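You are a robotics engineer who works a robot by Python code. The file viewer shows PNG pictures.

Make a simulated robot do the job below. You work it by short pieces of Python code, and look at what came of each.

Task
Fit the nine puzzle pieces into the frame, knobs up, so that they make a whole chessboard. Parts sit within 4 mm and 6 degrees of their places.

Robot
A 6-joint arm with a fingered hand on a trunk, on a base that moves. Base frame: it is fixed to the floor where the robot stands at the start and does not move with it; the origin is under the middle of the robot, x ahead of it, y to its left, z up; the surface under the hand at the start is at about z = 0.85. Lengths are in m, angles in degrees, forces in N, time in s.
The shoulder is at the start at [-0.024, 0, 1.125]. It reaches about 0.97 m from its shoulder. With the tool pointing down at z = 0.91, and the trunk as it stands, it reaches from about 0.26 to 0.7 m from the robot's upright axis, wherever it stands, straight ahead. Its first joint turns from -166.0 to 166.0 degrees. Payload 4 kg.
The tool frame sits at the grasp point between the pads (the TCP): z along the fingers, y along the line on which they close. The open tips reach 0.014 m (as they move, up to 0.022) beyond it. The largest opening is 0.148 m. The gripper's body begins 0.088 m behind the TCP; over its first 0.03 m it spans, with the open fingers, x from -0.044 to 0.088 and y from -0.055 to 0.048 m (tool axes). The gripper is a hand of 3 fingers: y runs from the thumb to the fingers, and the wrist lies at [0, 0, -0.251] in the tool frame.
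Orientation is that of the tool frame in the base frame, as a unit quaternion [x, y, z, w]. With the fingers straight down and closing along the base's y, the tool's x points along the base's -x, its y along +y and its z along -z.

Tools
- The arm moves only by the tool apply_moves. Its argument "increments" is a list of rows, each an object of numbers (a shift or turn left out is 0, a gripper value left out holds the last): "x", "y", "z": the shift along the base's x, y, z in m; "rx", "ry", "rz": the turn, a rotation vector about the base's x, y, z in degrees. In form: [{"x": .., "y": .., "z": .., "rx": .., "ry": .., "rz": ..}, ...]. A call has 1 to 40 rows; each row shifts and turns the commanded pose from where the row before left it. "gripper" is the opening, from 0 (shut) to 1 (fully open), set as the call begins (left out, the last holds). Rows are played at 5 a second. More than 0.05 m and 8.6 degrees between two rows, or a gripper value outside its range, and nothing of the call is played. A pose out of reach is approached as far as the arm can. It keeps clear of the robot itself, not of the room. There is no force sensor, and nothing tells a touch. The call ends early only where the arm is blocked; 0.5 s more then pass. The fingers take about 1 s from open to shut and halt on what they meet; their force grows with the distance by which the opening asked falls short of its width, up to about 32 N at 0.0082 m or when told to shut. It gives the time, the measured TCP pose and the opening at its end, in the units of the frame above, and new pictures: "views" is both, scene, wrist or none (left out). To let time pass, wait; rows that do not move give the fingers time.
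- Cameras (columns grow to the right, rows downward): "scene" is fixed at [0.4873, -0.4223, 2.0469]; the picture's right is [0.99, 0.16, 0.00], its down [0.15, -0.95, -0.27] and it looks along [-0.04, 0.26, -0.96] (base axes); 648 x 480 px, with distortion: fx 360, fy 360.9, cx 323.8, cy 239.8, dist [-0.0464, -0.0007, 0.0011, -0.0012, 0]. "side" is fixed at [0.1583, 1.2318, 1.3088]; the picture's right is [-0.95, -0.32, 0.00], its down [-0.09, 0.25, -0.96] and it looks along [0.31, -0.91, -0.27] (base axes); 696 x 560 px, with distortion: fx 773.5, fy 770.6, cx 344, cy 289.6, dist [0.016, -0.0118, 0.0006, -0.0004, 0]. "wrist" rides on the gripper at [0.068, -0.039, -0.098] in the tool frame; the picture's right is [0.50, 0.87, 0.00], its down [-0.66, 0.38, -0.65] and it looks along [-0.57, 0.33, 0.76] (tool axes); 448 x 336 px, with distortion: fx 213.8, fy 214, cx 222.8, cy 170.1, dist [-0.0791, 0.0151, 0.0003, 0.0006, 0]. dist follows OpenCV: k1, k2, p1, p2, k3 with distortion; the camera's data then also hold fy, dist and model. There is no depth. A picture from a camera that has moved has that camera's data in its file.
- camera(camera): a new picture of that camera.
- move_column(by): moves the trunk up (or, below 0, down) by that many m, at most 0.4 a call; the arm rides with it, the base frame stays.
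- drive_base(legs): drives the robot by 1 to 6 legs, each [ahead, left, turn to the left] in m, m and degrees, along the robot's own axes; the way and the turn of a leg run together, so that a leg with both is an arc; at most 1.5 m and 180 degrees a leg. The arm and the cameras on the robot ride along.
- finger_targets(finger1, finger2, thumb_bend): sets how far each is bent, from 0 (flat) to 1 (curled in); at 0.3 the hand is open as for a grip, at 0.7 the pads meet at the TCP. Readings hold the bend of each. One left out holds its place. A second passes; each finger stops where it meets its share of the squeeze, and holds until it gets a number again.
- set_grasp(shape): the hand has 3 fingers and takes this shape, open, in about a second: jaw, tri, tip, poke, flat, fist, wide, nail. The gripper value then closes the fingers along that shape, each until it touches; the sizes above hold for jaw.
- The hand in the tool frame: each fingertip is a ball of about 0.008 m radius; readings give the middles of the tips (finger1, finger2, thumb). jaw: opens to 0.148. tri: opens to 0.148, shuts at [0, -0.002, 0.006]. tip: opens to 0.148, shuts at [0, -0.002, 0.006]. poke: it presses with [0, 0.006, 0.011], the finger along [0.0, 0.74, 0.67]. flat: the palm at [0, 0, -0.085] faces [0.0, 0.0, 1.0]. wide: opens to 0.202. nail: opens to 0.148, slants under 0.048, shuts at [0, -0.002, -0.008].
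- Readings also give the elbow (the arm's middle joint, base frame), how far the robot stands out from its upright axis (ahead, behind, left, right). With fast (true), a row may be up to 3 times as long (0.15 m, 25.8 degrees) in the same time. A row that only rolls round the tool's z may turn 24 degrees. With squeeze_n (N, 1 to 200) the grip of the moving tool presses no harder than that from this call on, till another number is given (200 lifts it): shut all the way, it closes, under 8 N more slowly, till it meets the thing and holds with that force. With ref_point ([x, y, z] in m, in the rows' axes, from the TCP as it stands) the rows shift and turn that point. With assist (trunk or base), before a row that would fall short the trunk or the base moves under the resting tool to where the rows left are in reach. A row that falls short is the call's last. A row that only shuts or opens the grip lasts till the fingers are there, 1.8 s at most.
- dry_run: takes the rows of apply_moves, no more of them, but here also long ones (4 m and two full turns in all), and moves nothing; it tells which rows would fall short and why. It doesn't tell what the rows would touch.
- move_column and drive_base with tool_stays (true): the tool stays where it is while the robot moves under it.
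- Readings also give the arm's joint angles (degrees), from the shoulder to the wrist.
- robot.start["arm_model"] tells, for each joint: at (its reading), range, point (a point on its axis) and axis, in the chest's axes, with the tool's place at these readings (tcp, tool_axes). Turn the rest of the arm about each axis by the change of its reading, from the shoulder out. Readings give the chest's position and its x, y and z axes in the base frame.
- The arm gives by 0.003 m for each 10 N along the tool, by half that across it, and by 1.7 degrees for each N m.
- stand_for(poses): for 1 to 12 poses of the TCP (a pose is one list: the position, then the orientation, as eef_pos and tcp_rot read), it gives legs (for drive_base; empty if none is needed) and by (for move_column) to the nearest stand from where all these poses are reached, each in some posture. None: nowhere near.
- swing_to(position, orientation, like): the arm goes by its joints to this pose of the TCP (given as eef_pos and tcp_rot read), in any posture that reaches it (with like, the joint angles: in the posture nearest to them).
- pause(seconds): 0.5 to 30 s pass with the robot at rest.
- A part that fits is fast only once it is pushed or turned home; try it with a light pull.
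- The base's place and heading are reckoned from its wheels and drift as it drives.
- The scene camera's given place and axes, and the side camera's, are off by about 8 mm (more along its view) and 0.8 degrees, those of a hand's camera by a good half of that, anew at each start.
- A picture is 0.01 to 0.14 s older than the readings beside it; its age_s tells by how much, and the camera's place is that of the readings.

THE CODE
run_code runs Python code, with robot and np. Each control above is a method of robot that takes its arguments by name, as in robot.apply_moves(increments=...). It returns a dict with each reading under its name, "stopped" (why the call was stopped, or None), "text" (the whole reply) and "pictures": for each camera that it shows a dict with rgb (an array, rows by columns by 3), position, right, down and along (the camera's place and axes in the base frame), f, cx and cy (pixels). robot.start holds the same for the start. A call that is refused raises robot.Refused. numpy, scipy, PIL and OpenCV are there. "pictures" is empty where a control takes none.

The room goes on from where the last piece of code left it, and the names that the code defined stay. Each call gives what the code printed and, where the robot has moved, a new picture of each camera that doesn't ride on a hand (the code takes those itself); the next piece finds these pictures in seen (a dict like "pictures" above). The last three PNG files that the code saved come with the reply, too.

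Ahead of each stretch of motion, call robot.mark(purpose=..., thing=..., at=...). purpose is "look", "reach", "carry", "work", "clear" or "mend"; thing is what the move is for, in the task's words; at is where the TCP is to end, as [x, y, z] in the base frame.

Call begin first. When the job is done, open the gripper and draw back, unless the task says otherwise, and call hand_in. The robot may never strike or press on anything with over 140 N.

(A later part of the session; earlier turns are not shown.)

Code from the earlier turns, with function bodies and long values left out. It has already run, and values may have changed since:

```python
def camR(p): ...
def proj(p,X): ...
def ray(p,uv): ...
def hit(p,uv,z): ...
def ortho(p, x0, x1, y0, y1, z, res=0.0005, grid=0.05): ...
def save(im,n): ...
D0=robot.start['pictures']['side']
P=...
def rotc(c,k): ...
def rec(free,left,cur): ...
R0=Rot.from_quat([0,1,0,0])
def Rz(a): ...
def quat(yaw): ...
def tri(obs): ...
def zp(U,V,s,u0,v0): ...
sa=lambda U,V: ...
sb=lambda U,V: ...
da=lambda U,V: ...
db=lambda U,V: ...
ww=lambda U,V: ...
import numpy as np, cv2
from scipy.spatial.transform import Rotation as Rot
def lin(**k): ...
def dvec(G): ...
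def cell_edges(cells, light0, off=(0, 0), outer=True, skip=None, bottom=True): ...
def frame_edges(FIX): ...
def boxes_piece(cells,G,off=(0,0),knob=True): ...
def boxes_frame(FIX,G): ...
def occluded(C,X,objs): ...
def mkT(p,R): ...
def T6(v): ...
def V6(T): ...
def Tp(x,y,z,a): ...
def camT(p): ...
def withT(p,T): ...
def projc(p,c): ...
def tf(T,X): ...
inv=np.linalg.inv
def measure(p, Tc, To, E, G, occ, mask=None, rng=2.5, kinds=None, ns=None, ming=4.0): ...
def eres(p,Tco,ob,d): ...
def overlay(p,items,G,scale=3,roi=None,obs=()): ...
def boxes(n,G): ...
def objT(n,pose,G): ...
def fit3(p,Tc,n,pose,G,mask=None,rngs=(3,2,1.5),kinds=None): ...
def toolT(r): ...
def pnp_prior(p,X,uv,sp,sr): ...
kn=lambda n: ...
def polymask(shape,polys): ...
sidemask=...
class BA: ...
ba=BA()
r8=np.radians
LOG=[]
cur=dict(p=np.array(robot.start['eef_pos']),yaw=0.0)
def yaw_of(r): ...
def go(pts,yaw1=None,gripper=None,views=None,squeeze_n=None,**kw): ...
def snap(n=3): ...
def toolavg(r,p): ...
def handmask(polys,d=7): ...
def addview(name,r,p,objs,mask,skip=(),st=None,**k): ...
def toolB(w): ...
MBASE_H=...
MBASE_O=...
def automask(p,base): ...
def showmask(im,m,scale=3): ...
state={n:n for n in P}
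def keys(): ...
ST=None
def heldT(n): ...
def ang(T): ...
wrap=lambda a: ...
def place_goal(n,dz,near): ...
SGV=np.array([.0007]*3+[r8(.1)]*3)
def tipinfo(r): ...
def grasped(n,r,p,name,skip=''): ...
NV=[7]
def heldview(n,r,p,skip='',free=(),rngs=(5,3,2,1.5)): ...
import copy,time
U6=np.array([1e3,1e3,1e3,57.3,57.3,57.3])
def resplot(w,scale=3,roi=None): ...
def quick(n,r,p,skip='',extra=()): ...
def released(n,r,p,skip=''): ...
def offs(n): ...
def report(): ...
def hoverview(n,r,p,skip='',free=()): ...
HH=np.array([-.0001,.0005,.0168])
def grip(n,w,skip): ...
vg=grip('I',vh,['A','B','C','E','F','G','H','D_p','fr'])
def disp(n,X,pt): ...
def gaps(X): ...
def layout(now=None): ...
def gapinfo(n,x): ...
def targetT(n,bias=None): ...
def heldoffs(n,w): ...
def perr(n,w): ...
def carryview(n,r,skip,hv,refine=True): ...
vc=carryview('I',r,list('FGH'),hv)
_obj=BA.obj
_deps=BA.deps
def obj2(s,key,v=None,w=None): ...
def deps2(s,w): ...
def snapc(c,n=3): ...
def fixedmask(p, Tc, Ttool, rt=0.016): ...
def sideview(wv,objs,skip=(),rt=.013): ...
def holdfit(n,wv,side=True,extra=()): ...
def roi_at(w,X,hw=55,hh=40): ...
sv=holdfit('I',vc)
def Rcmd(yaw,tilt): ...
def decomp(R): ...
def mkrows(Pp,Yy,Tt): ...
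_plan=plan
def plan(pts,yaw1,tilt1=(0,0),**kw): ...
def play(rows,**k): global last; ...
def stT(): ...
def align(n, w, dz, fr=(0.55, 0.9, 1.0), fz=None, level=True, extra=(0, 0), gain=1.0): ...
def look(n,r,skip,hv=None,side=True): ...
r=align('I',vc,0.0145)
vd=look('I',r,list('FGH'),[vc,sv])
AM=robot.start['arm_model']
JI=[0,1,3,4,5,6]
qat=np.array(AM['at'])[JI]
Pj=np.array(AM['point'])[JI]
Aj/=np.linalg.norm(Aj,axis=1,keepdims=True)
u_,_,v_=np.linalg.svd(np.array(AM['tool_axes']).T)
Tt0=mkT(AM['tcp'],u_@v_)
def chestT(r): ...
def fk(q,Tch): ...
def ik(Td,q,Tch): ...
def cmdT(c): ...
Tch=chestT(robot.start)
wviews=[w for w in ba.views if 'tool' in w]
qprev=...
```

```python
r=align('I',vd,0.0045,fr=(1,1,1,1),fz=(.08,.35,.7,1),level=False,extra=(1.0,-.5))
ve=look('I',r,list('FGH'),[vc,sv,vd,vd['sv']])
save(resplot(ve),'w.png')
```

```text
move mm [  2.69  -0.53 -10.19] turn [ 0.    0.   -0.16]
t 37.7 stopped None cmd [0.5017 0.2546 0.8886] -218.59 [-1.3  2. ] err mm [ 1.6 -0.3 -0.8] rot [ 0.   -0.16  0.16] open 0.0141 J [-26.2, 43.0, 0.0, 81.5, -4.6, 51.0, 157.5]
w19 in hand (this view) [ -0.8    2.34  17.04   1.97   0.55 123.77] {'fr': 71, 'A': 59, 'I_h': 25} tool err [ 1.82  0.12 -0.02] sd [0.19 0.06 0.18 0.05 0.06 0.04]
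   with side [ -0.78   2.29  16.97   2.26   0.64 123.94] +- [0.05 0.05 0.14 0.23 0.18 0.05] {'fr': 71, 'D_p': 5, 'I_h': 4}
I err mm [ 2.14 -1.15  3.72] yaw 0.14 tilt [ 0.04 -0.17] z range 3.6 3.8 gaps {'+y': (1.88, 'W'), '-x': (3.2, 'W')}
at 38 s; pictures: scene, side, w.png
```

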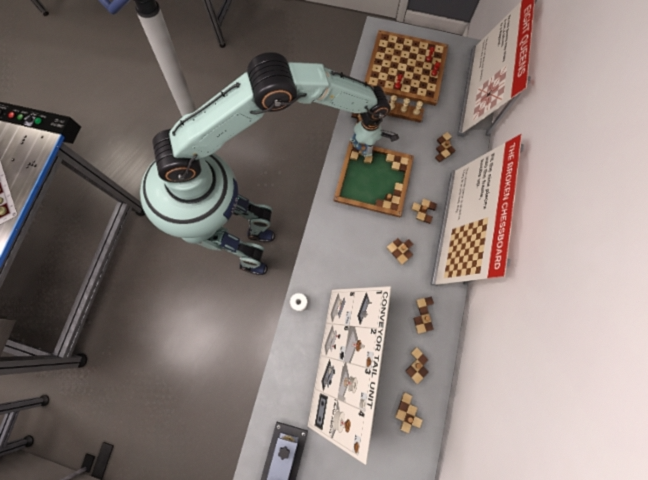

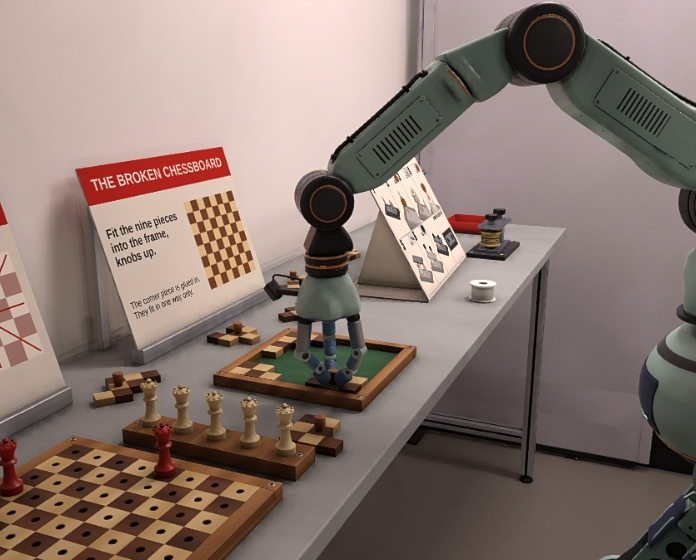

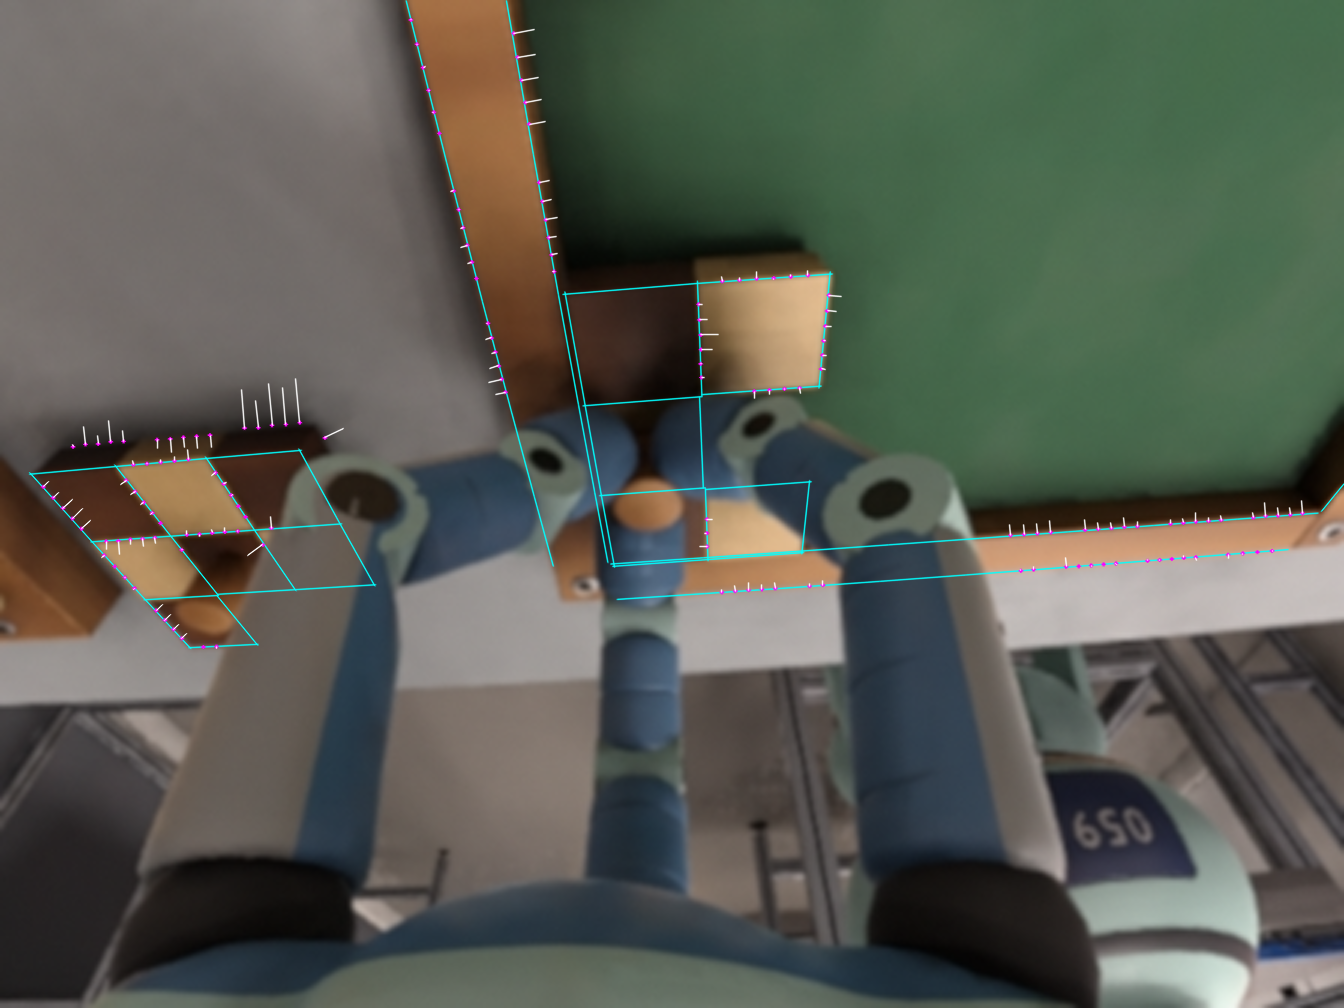

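```python
r=align('I',ve,0.0003,fr=(.7,1,1),fz=(.4,.75,1),level=False,extra=(-.4,.4))
vf=look('I',r,list('FGH'),[vc,sv,vd,vd['sv'],ve],side=False)
save(resplot(vf),'w.png')
```

```text
move mm [-2.53  1.54 -3.42] turn [ 0.   -0.   -0.14]
t 38.6 stopped None cmd [0.4992 0.2561 0.8852] -218.73 [-1.3  2. ] err mm [1.2 0.7 1.7] rot [-0.04 -0.27  0.31] open 0.014 J [-26.5, 42.9, 0.0, 81.9, -4.8, 50.6, 157.9]
w20 in hand (this view) [ -0.2    2.13  15.33   3.5    0.7  123.95] {'fr': 70, 'A': 62, 'I_h': 29} tool err [1.7  0.66 1.46] sd [0.19 0.06 0.18 0.05 0.06 0.04]
   with side [ -0.7    2.28  16.74   2.45   0.71 123.97] +- [0.05 0.05 0.14 0.22 0.17 0.04] {'fr': 71, 'A': 59, 'I_h': 25}
I err mm [-0.38  0.9   2.02] yaw 0.19 tilt [-0.2  -0.24] z range 1.7 2.2 gaps {'+y': (0.02, 'W'), '-x': (0.52, 'W')}
at 39 s; pictures: scene, side, w.png
```

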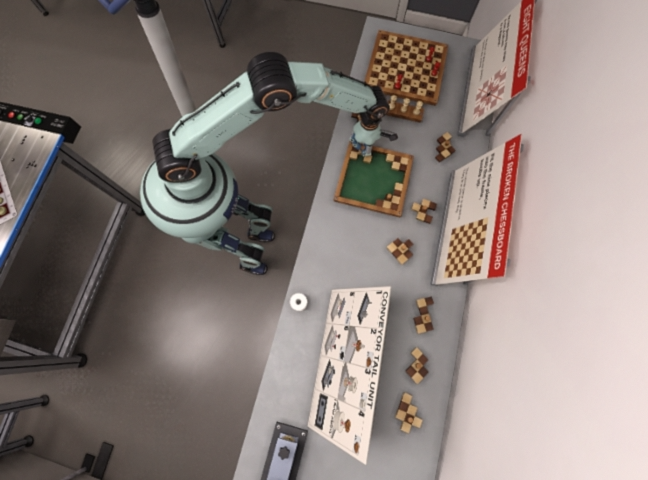

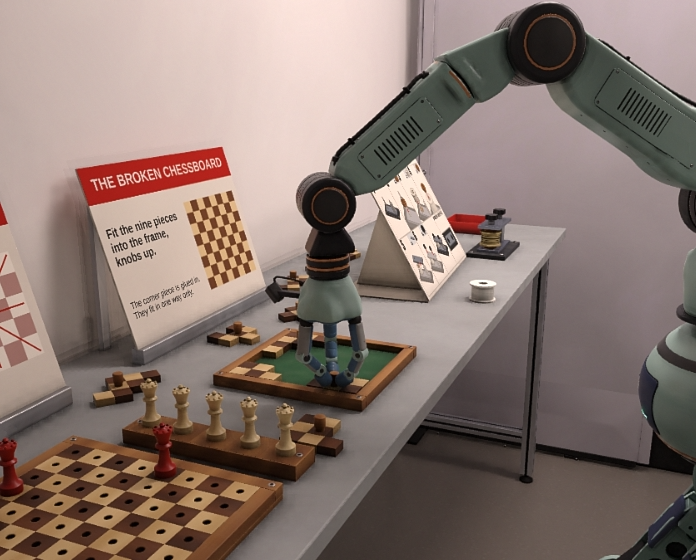

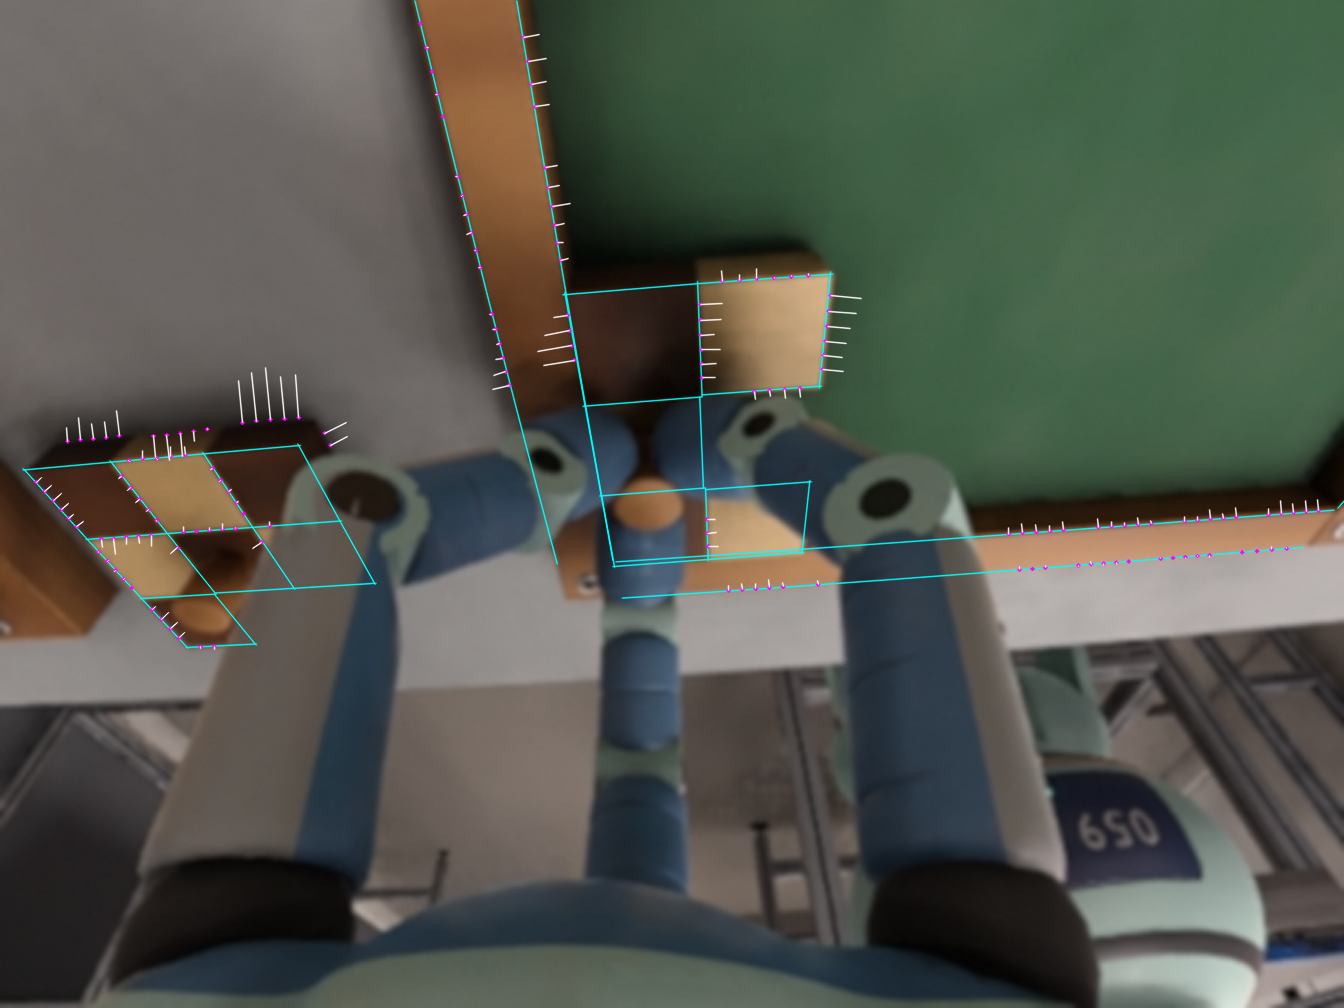

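```python
robot.mark(purpose='clear',thing='puzzle piece (U)',at=[0.47,0.228,1.01])
r=play([dict(z=-.0008),dict(z=-.0004)],gripper=0.23)
vr=released('I',r,snap(),'FGH');report()
save(resplot(vr),'a.png')
r=go([[*cur['p'][:2],0.94],[0.475,0.228,1.01]],-140,yspan=(.15,1),rad=.04)
vq=hoverview('I',r,snap(),skip=list('FGH'));report()
save(resplot(vq),'b.png')
errprev=np.array(r['eef_pos'])-cur['p']
robot.mark(purpose='reach',thing='stand for the puzzle pieces behind and beside the conveyor sign',at=[0.67,-0.082,1.01])
r=robot.drive_base(legs=[[0.196,-0.309,0]]);print(r['text'])
```

```text
t 39.9 stopped None cmd [0.4992 0.2561 0.884 ] -218.73 [-1.3  2. ] err mm [1.5 0.8 0.7] rot [ 0.11 -0.2   0.2 ] open 0.0349 J [-26.5, 43.0, 0.0, 81.9, -4.7, 50.4, 157.9]
{'D': [0.64, -0.62, 0.39], 'I': [-0.32, 0.44, 0.08]}
t 42.9 stopped None cmd [0.475 0.228 1.01 ] -140.0 [0. 0.] err mm [-0.4  0.7 -0.5] rot [ 0.15 -0.07  0.5 ] open 0.0349 J [-25.5, 26.6, 0.0, 89.6, -3.8, 56.8, 76.9]
w22 I pose change [-0.05  0.01 -0.01] knob-tool [  23.34   26.1  -141.12] tool err [ 0.1   0.62 -0.92] n {'fr': 158, 'C': 32, 'D_p': 9, 'E': 17, 'I_p': 17} res 0.6
{'D': [0.64, -0.62, 0.39], 'I': [-0.37, 0.44, 0.07]}
time: 46.2
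eef_pos: [0.665, -0.0641, 1.0088]
tcp_rot: [0.938, 0.346, 0.001, -0.002]
opening: 0.0349
shape: jaw
bend: [0.61, 0.61, 0.6]
fingertips: [[0.0219, 0.0127, 0.0063], [-0.0219, 0.013, 0.0058], [-0.0001, -0.0257, 0.0068]]
joint angles: [-25.5, 26.6, 0.0, 89.6, -3.8, 56.9, 77.2]
elbow: [0.3896, -0.2054, 1.416]
trunk travel left (down, up): [-0.275, 0.042]
robot x, y, heading: [0.194, -0.2965, 0.3]
stands out: [0.541, 0.278, 0.355, 0.26]
chest position: [0.1373, -0.2934, 1.1296]
chest axes: [[0.9912, 0.0039, -0.1322], [-0.0039, 1.0, -0.0002], [0.1322, 0.0008, 0.9912]]
at 46 s; pictures: scene, side, a.png, b.png
```

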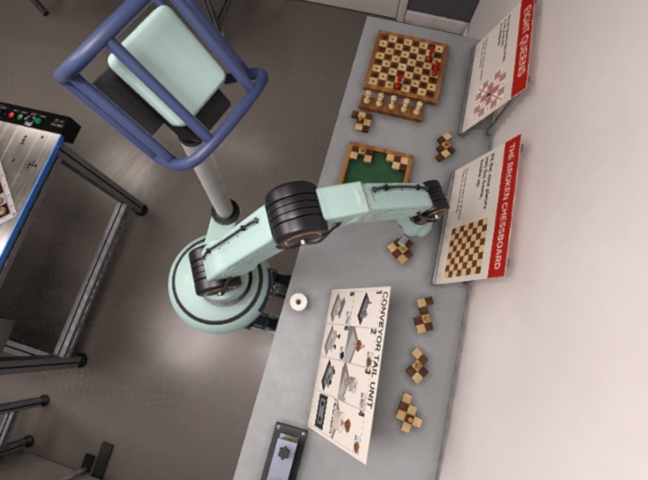

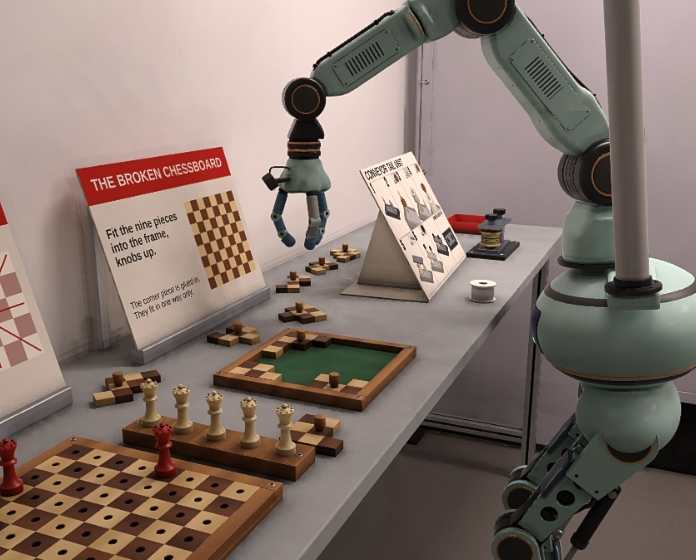

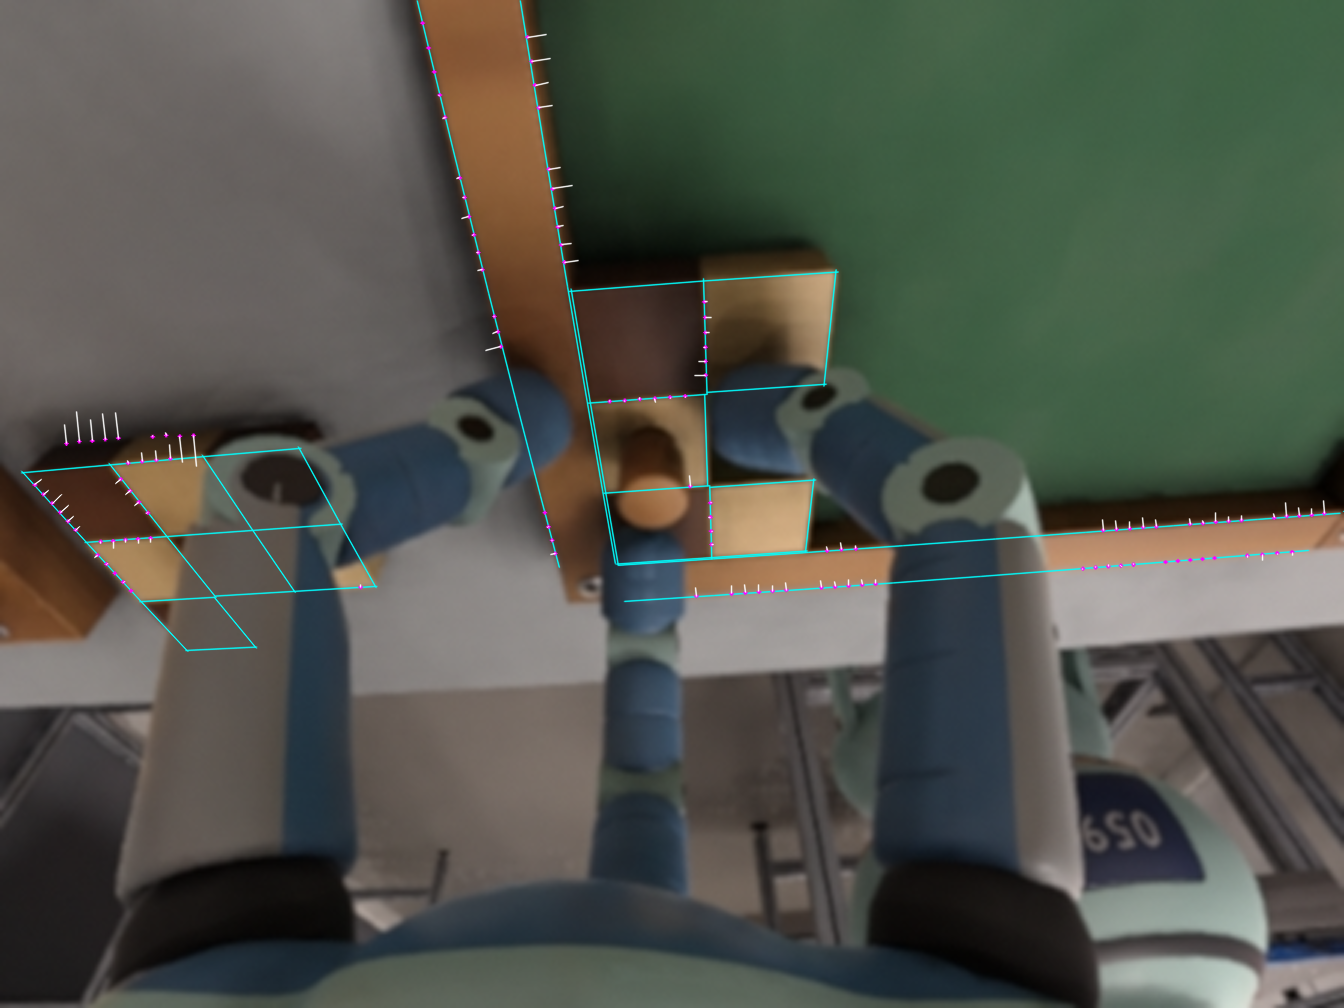

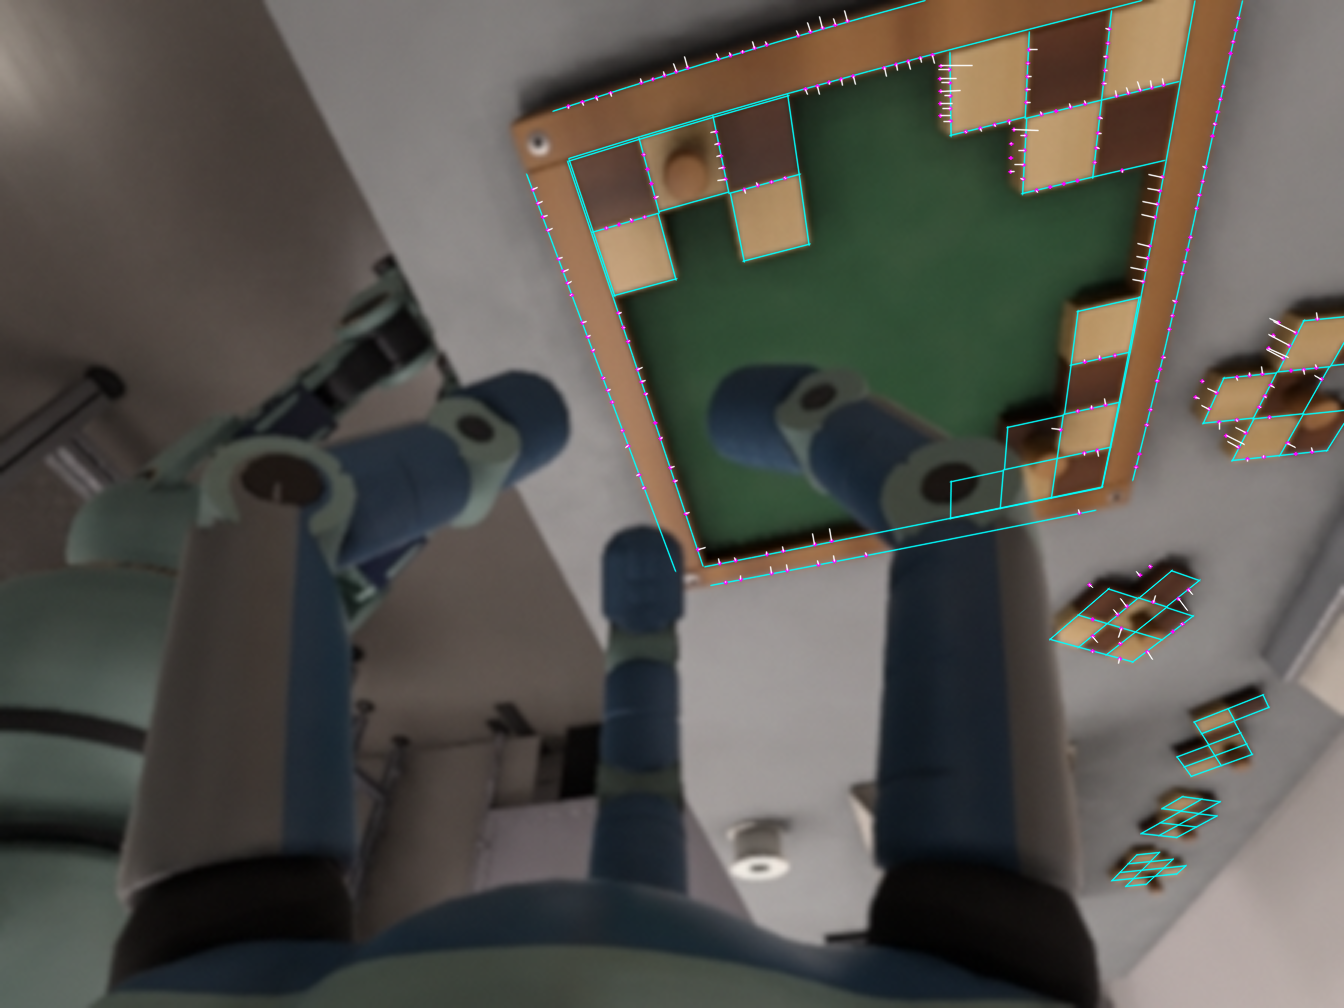

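```python
ST='st2';ba.add(ST,np.zeros(4),sg=np.array([.02,.02,.001,.03]))
cur.update(p=np.array(r['eef_pos'])-errprev*.5,yaw=-140+wrap(yaw_of(r)+140)-.4,tilt=np.zeros(2));print(cur)
def relocate(r,p,skip,ks):
    name='w%d'%NV[0];NV[0]+=1
    w=addview(name,r,p,keys(),automask(p,MBASE_O),skip=skip,st=ST)
    img=cv2.GaussianBlur(p['rgb'].astype(np.float32),(0,0),1.5);best=None
    pts=[];sg=[]
    for k in ks:
        n=k.split('_')[0];cells=P[n]['c'];T=ba.obj(k)
        for i,j in cells:
            if (i,j)==(0,0): continue
            for a,b in((-.3,-.3),(.3,.3),(-.3,.3),(.3,-.3)):
                pts.append(tf(T,np.array([(i+a)*.026,(j+b)*.026,0])));sg.append(((i+j)%2==0)==P[n]['light'])
    pts=np.array(pts);sg=np.array(sg);x0=ba.v[ST].copy()
    for dx in np.arange(-.03,.0301,.002):
        for dy in np.arange(-.03,.0301,.002):
            ba.v[ST]=x0+[dx,dy,0,0];c=tf(inv(ba.cam(w)),pts);q=projc(p,c).round().astype(int)
            ok=(c[:,2]>0)&(q[:,0]>0)&(q[:,0]<447)&(q[:,1]>0)&(q[:,1]<335);q=q[ok];m=~w['mask'][q[:,1],q[:,0]]
            col=img[q[m,1],q[m,0]];s_=sg[ok][m]
            ch=(col[:,0]-col[:,2])/(col.sum(1)+20);yl=(col[:,1]-col[:,2])/(col[:,0]-col[:,2]+5)
            sc_=((ch>.06)&((yl>.45)==s_)).sum()
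            if best is None or sc_>best[0]: best=(sc_,ba.v[ST].copy())
    ba.v[ST]=best[1];print(best)
    for rng in(5,4,3,2,1.5):
        ba.meas(w,rng);ba.solve(free=[name,ST],views=[w],it=3)
    ba.show([ST,name]);print({k:len(o['q']) for k,o in w['obs'].items()},ba.vres(w,ba.v).std())
    return w
vl=relocate(r,snap(),['A','B','H'],['E','F','G'])
save(resplot(vl),'w.png')
```

```text
{'p': array([ 0.6652 , -0.06445,  1.00905]), 'yaw': np.float64(-139.90528301475672), 'tilt': array([0., 0.])}
(np.int64(24), array([ 0.004, -0.01 ,  0.   ,  0.   ]))
st2 [ 4.62 -4.04  0.13 -4.15] +- [0.75 1.45 0.6  1.91]
w23 [ 0.    0.01 -0.06  1.18 -0.74  0.  ] +- [0.7  0.7  0.58 1.58 1.69 1.74]
{'fr': 29, 'E': 55} 1.212818217555813
at 46 s; pictures: w.png
```

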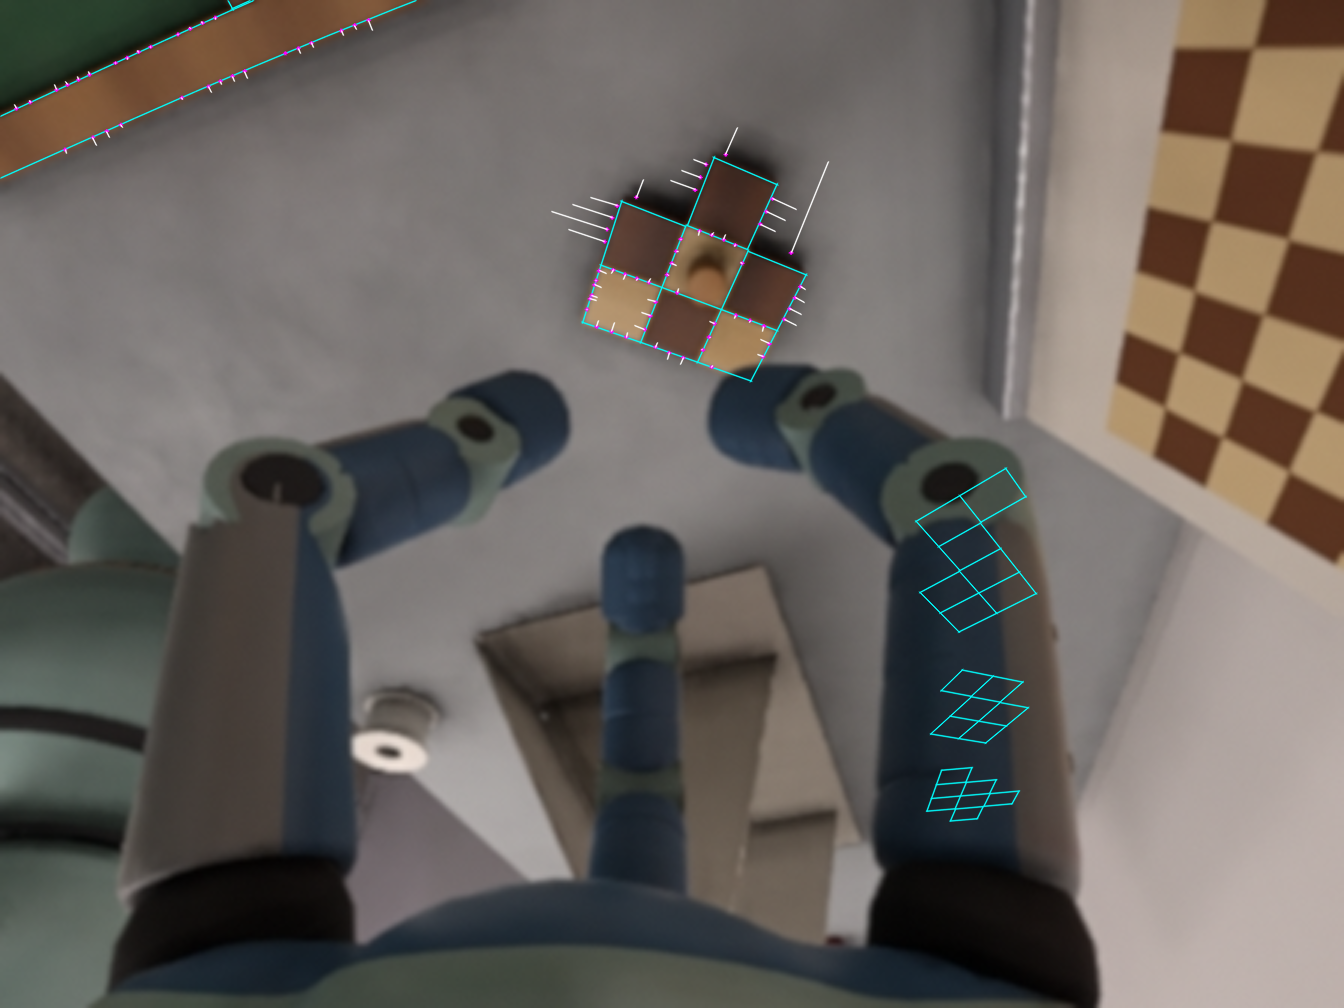

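```python
def w2r(X): return tf(inv(stT()),np.asarray(X,float))
def place_goal(n,dz,near):
    Tt=inv(stT())@targetT(n);yw=ang(Tt)-np.degrees(ba.v[n+'_h'][5]);yw=near+wrap(yw-near)
    return Tt[:3,3]+[0,0,dz]-(Rz(yw)*R0).apply(ba.v[n+'_h'][:3]),yw
GRIP=0.05
def grip(n,w,skip):
    T=toolB(w);K=ba.obj(state[n])
    d=K[:3,3]+[0,0,.0192]-(Rz(cur['yaw'])*R0).apply([HH[0],HH[1],0])-T[:3,3]
    a0=ang(K)-ang(T@mkT([0,0,0],R0))
    go([cur['p']+stT()[:3,:3].T@d])
    r=play([dict(x=0)],gripper=GRIP);tipinfo(r)
    ba.add(n+'_h',[-.0003,.0012,.0168,0,0,r8(wrap(a0))],sg=np.array([.0008,.001,.0008,.02,.02,.08]));state[n]=n+'_h'
    p=snap();name='w%d'%NV[0];NV[0]+=1
    w=addview(name,r,p,keys(),automask(p,MBASE_H),skip=skip,st=ST)
    searchfit(n,w,(0,-3,3,-6,6))
    print(name,'in hand',(ba.v[n+'_h']*U6).round(2),'+-',(ba.sd[n+'_h']*U6).round(2),'turn by grip',round(wrap(np.degrees(ba.v[n+'_h'][5])-a0),2),{k:len(o['q']) for k,o in w['obs'].items()})
    return w
def searchfit(n,w,das):
    best=None;x0=ba.v[n+'_h'].copy();name=w['name']
    for da_ in das:
        ba.v[n+'_h']=x0+[0,0,0,0,0,r8(da_)]
        for rng in(4,3,2,1.5):
            ba.meas(w,rng);ba.solve(free=[name,n+'_h'],views=[w],it=2)
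        ob=w['obs'].get(n+'_h')
        if ob is None: continue
        e=eres(w['p'],inv(ba.cam(w))@ba.obj(n+'_h',w=w),ob,dvec(ba.G()));sc_=(ob['g']*np.exp(-(e/.5)**2)).sum()
        if best is None or sc_>best[0]*1.02: best=(sc_,ba.v[n+'_h'].copy())
    ba.v[n+'_h']=best[1]
    for rng in(2,1.5):
        ba.meas(w,rng);ba.solve(free=[name,n+'_h'],views=[w],it=3)
t=w2r([*ba.v['E'][:2],0.915])
robot.mark(purpose='reach',thing='puzzle piece (block with a tab) by its knob',at=[float(t[0]),float(t[1]),0.881])
r=go([[t[0],t[1],0.96],t],-78,yspan=(0,.95),rad=.04,wmax=8.2)
vh=hoverview('E',r,snap(),skip=['A','B','F','G','H'],free=[ST])
save(resplot(vh),'a.png')
vg=grip('E',vh,['A','B','F','G','H'])
save(resplot(vg),'w.png')
```

```text
t 48.5 stopped None cmd [ 0.6834 -0.0757  0.9149] -78.0 [ 0. -0.] err mm [-0.1  0.1  1. ] rot [-0.02  0.16  0.5 ] open 0.0349 J [-23.1, 35.9, 0.0, 90.0, -3.9, 47.2, 13.4]
w24 E pose change [-0.01  0.02  0.  ] knob-tool [ -0.35  -1.91 -54.01] tool err [ 4.63 -4.95  0.92] n {'C': 61, 'E': 73} res 0.76
t 49.6 stopped None cmd [ 0.6825 -0.0777  0.8801] -78.0 [ 0. -0.] err mm [ 0.1 -1.5  1.2] rot [0.   0.   0.34] open 0.0349 J [-22.6, 38.9, 0.0, 91.0, -4.1, 43.1, 13.3]
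t 50.6 stopped None cmd [ 0.6825 -0.0777  0.8801] -78.0 [ 0. -0.] err mm [ 0.2 -1.5  1.2] rot [0.   0.   0.34] open 0.0143 J [-22.6, 38.9, 0.0, 91.0, -4.1, 43.1, 13.3]
tips r [11.9 11.6 11.9] centre [ 0.2 -0.1] R 11.8 [0.69, 0.69, 0.66]
w25 in hand [  0.31   0.26  17.1   -2.19   0.5  132.17] +- [0.14 0.04 0.21 0.22 0.18 0.12] turn by grip 4.96 {'C': 35, 'E_h': 33}
at 51 s; pictures: scene, side, a.png, w.png
```

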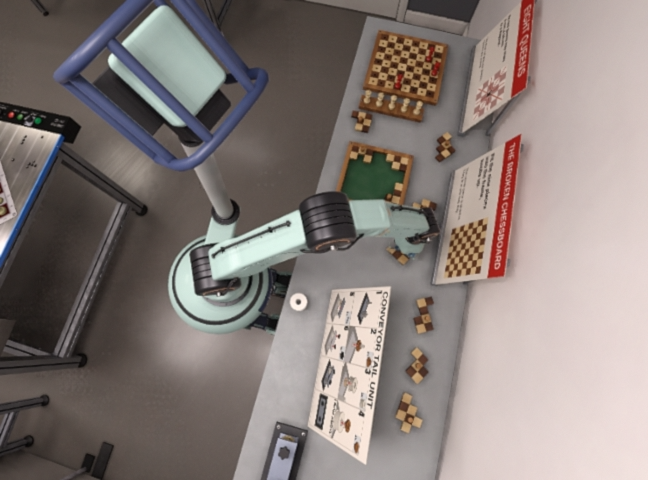

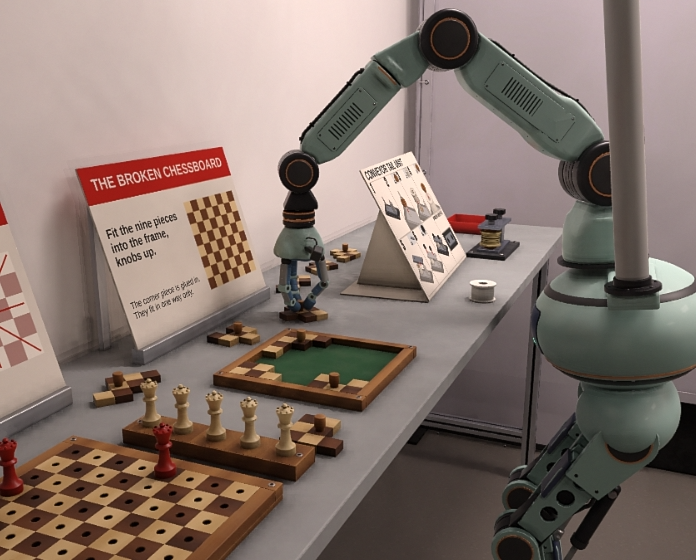

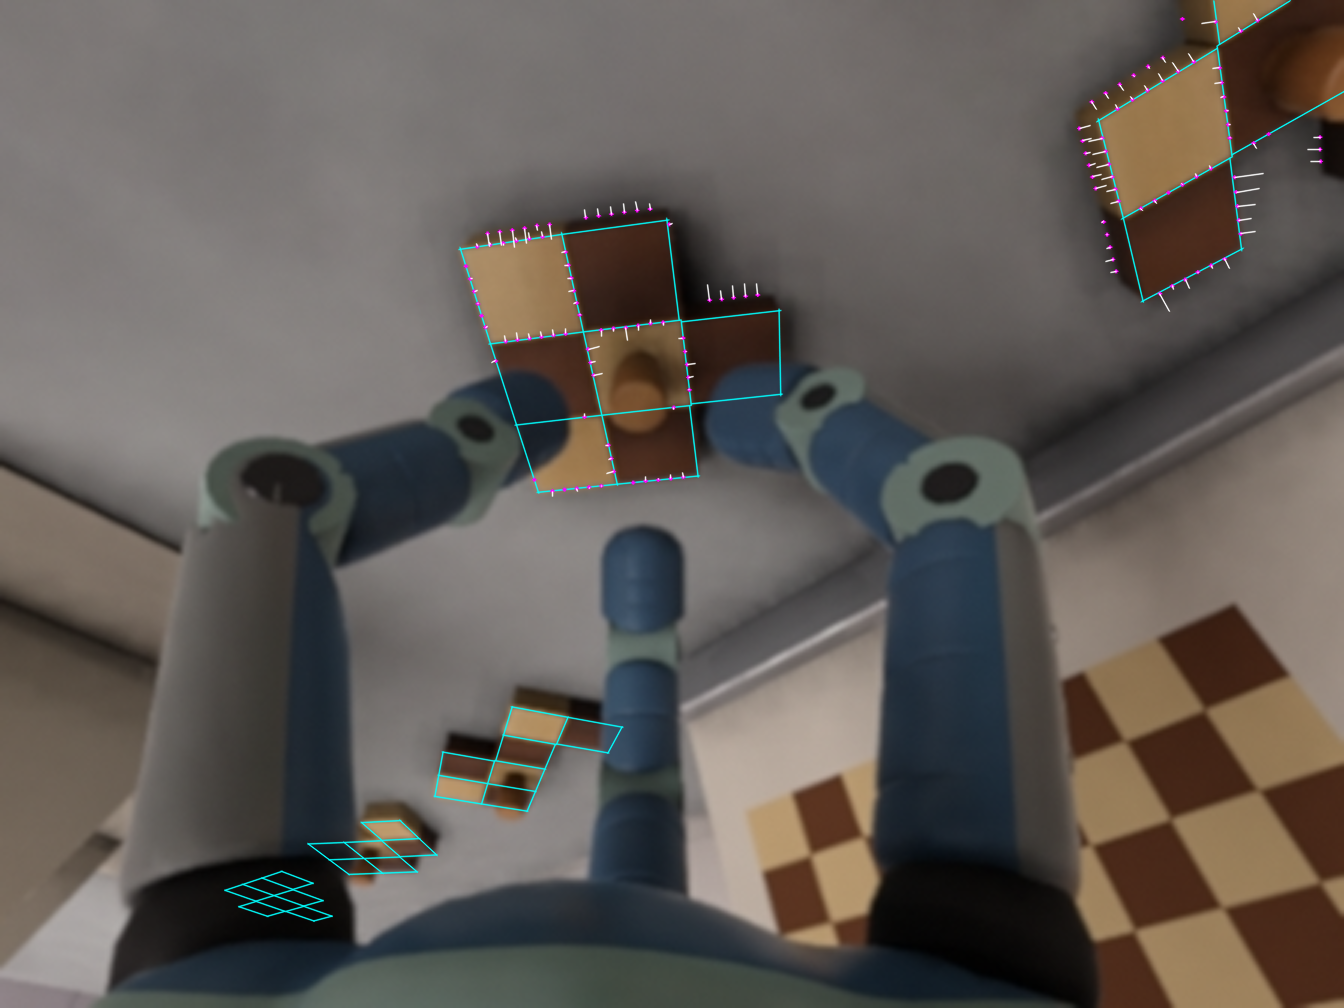

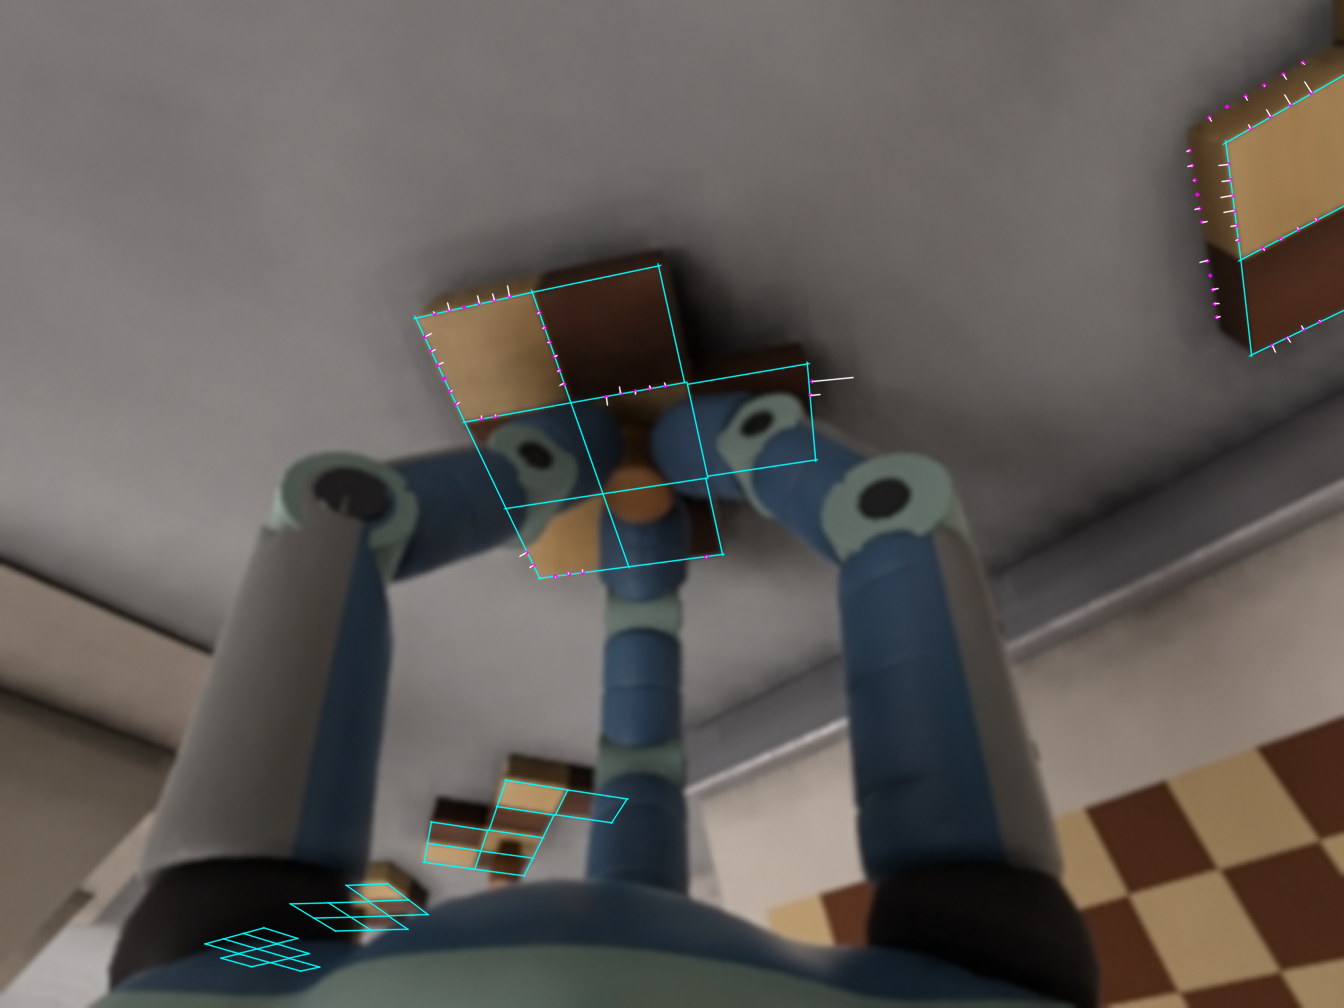

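```python
def place_pose(n,dz,near,lev=1.):
    Tt=inv(stT())@targetT(n);Tt[2,3]+=dz
    x=ba.v[n+'_h'].copy();Th=mkT(x[:3],Rot.from_rotvec([x[3]*lev,x[4]*lev,0])*R0*Rot.from_rotvec([0,0,x[5]]))
    Td=Tt@inv(Th);y,tl=decomp(Rot.from_matrix(Td[:3,:3]));return Td[:3,3],near+wrap(y-near),tl
def firstlook(n,r,skip,vg):
    vg['skip'].append(n+'_h');vg['obs'].pop(n+'_h',None)
    x=ba.v[n+'_h'];ba.prior[n+'_h']=(np.r_[x[0],x[1],.0168,x[3]*.6,x[4]*.6,x[5]],np.array([.0008,.001,.0007,.02,.02,.08]))
    name='w%d'%NV[0];NV[0]+=1;p=snap()
    w=addview(name,r,p,keys(),automask(p,MBASE_H),skip=list(skip)+[n+'_h'],st=ST)
    if ST: ba.prior[name]=(np.zeros(6),SGV*[3,3,1.5,1,1,2])
    for rng in(6,4,2.5):
        ba.meas(w,rng);ba.solve(free=[name],views=[w],it=3)
    w['skip'].remove(n+'_h');searchfit(n,w,(0,-2,2))
    print(name,'in hand',(ba.v[n+'_h']*U6).round(2),{k:len(o['q']) for k,o in w['obs'].items()},'view',(ba.v[name]*U6).round(2),'sd',(ba.sd[name]*U6).round(2))
    holdfit(n,w);perr(n,w);return w
def both(w,n):
    save(resplot(w),'w.png')
    if 'sv' in w: sv=w['sv'];save(resplot(sv,8,roi_at(sv,ba.obj(state[n],w=w)[:3,3],70,45)),'a.png')
GOAL=layout();print({n:v.round(2).tolist() for n,v in GOAL.items()})
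g,yw,tl=place_pose('E',0.023,-78-59);g=g-[.0005,0,.001]
robot.mark(purpose='carry',thing='puzzle piece (block with a tab) to its corner of the frame',at=[float(g[0]),float(g[1]),float(g[2]-.022)])
rows,Pp,Yy=plan([[*cur['p'][:2],0.935],[g[0],g[1],0.935],g],yw,tl,yspan=(.12,.88),rad=.035)
r=play(rows);tipinfo(r)
vc=firstlook('E',r,['F','G','H','B'],vg);both(vc,'E')
```

```text
{'D': [0.64, -0.62, 0.39], 'I': [-0.37, 0.44, 0.07], 'A': [0.08, -0.02, 0.02], 'B': [0.01, 0.15, 0.07], 'C': [-0.14, 0.18, 0.07], 'E': [0.08, 0.07, 0.05], 'F': [0.1, -0.16, 0.18], 'G': [-0.11, 0.04, -0.02], 'H': [0.27, -0.11, -0.11]}
t 53.4 stopped None cmd [0.4807 0.1045 0.907 ] -136.56 [1.2 1.9] err mm [ 1.6 -1.9  1.9] rot [ 0.19 -0.19  0.35] open 0.0143 J [-51.0, 32.5, 0.0, 102.8, -5.8, 40.0, 101.6]
tips r [11.9 11.6 11.9] centre [ 0.2 -0.1] R 11.8 [0.69, 0.69, 0.66]
w26 in hand [  0.01   0.47  17.41  -2.41   0.71 132.53] {'fr': 51, 'D_p': 21, 'E_h': 23} view [ 0.33 -1.46 -0.78  0.02 -0.09 -0.07] sd [0.14 0.15 0.11 0.06 0.06 0.06]
   with side [ -0.17   0.49  17.67  -2.53   0.63 132.52] +- [0.14 0.05 0.17 0.28 0.21 0.17] {'fr': 69, 'D_p': 7, 'E_h': 16, 'I_p': 6}
E err mm [ 1.06  0.39 23.8 ] yaw 0.75 tilt [-0.47  0.01] z range 23.5 24.1 gaps {'-x': (1.56, 'W'), '-y': (1.0, 'W')}
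at 53 s; pictures: scene, side, w.png, a.png
```

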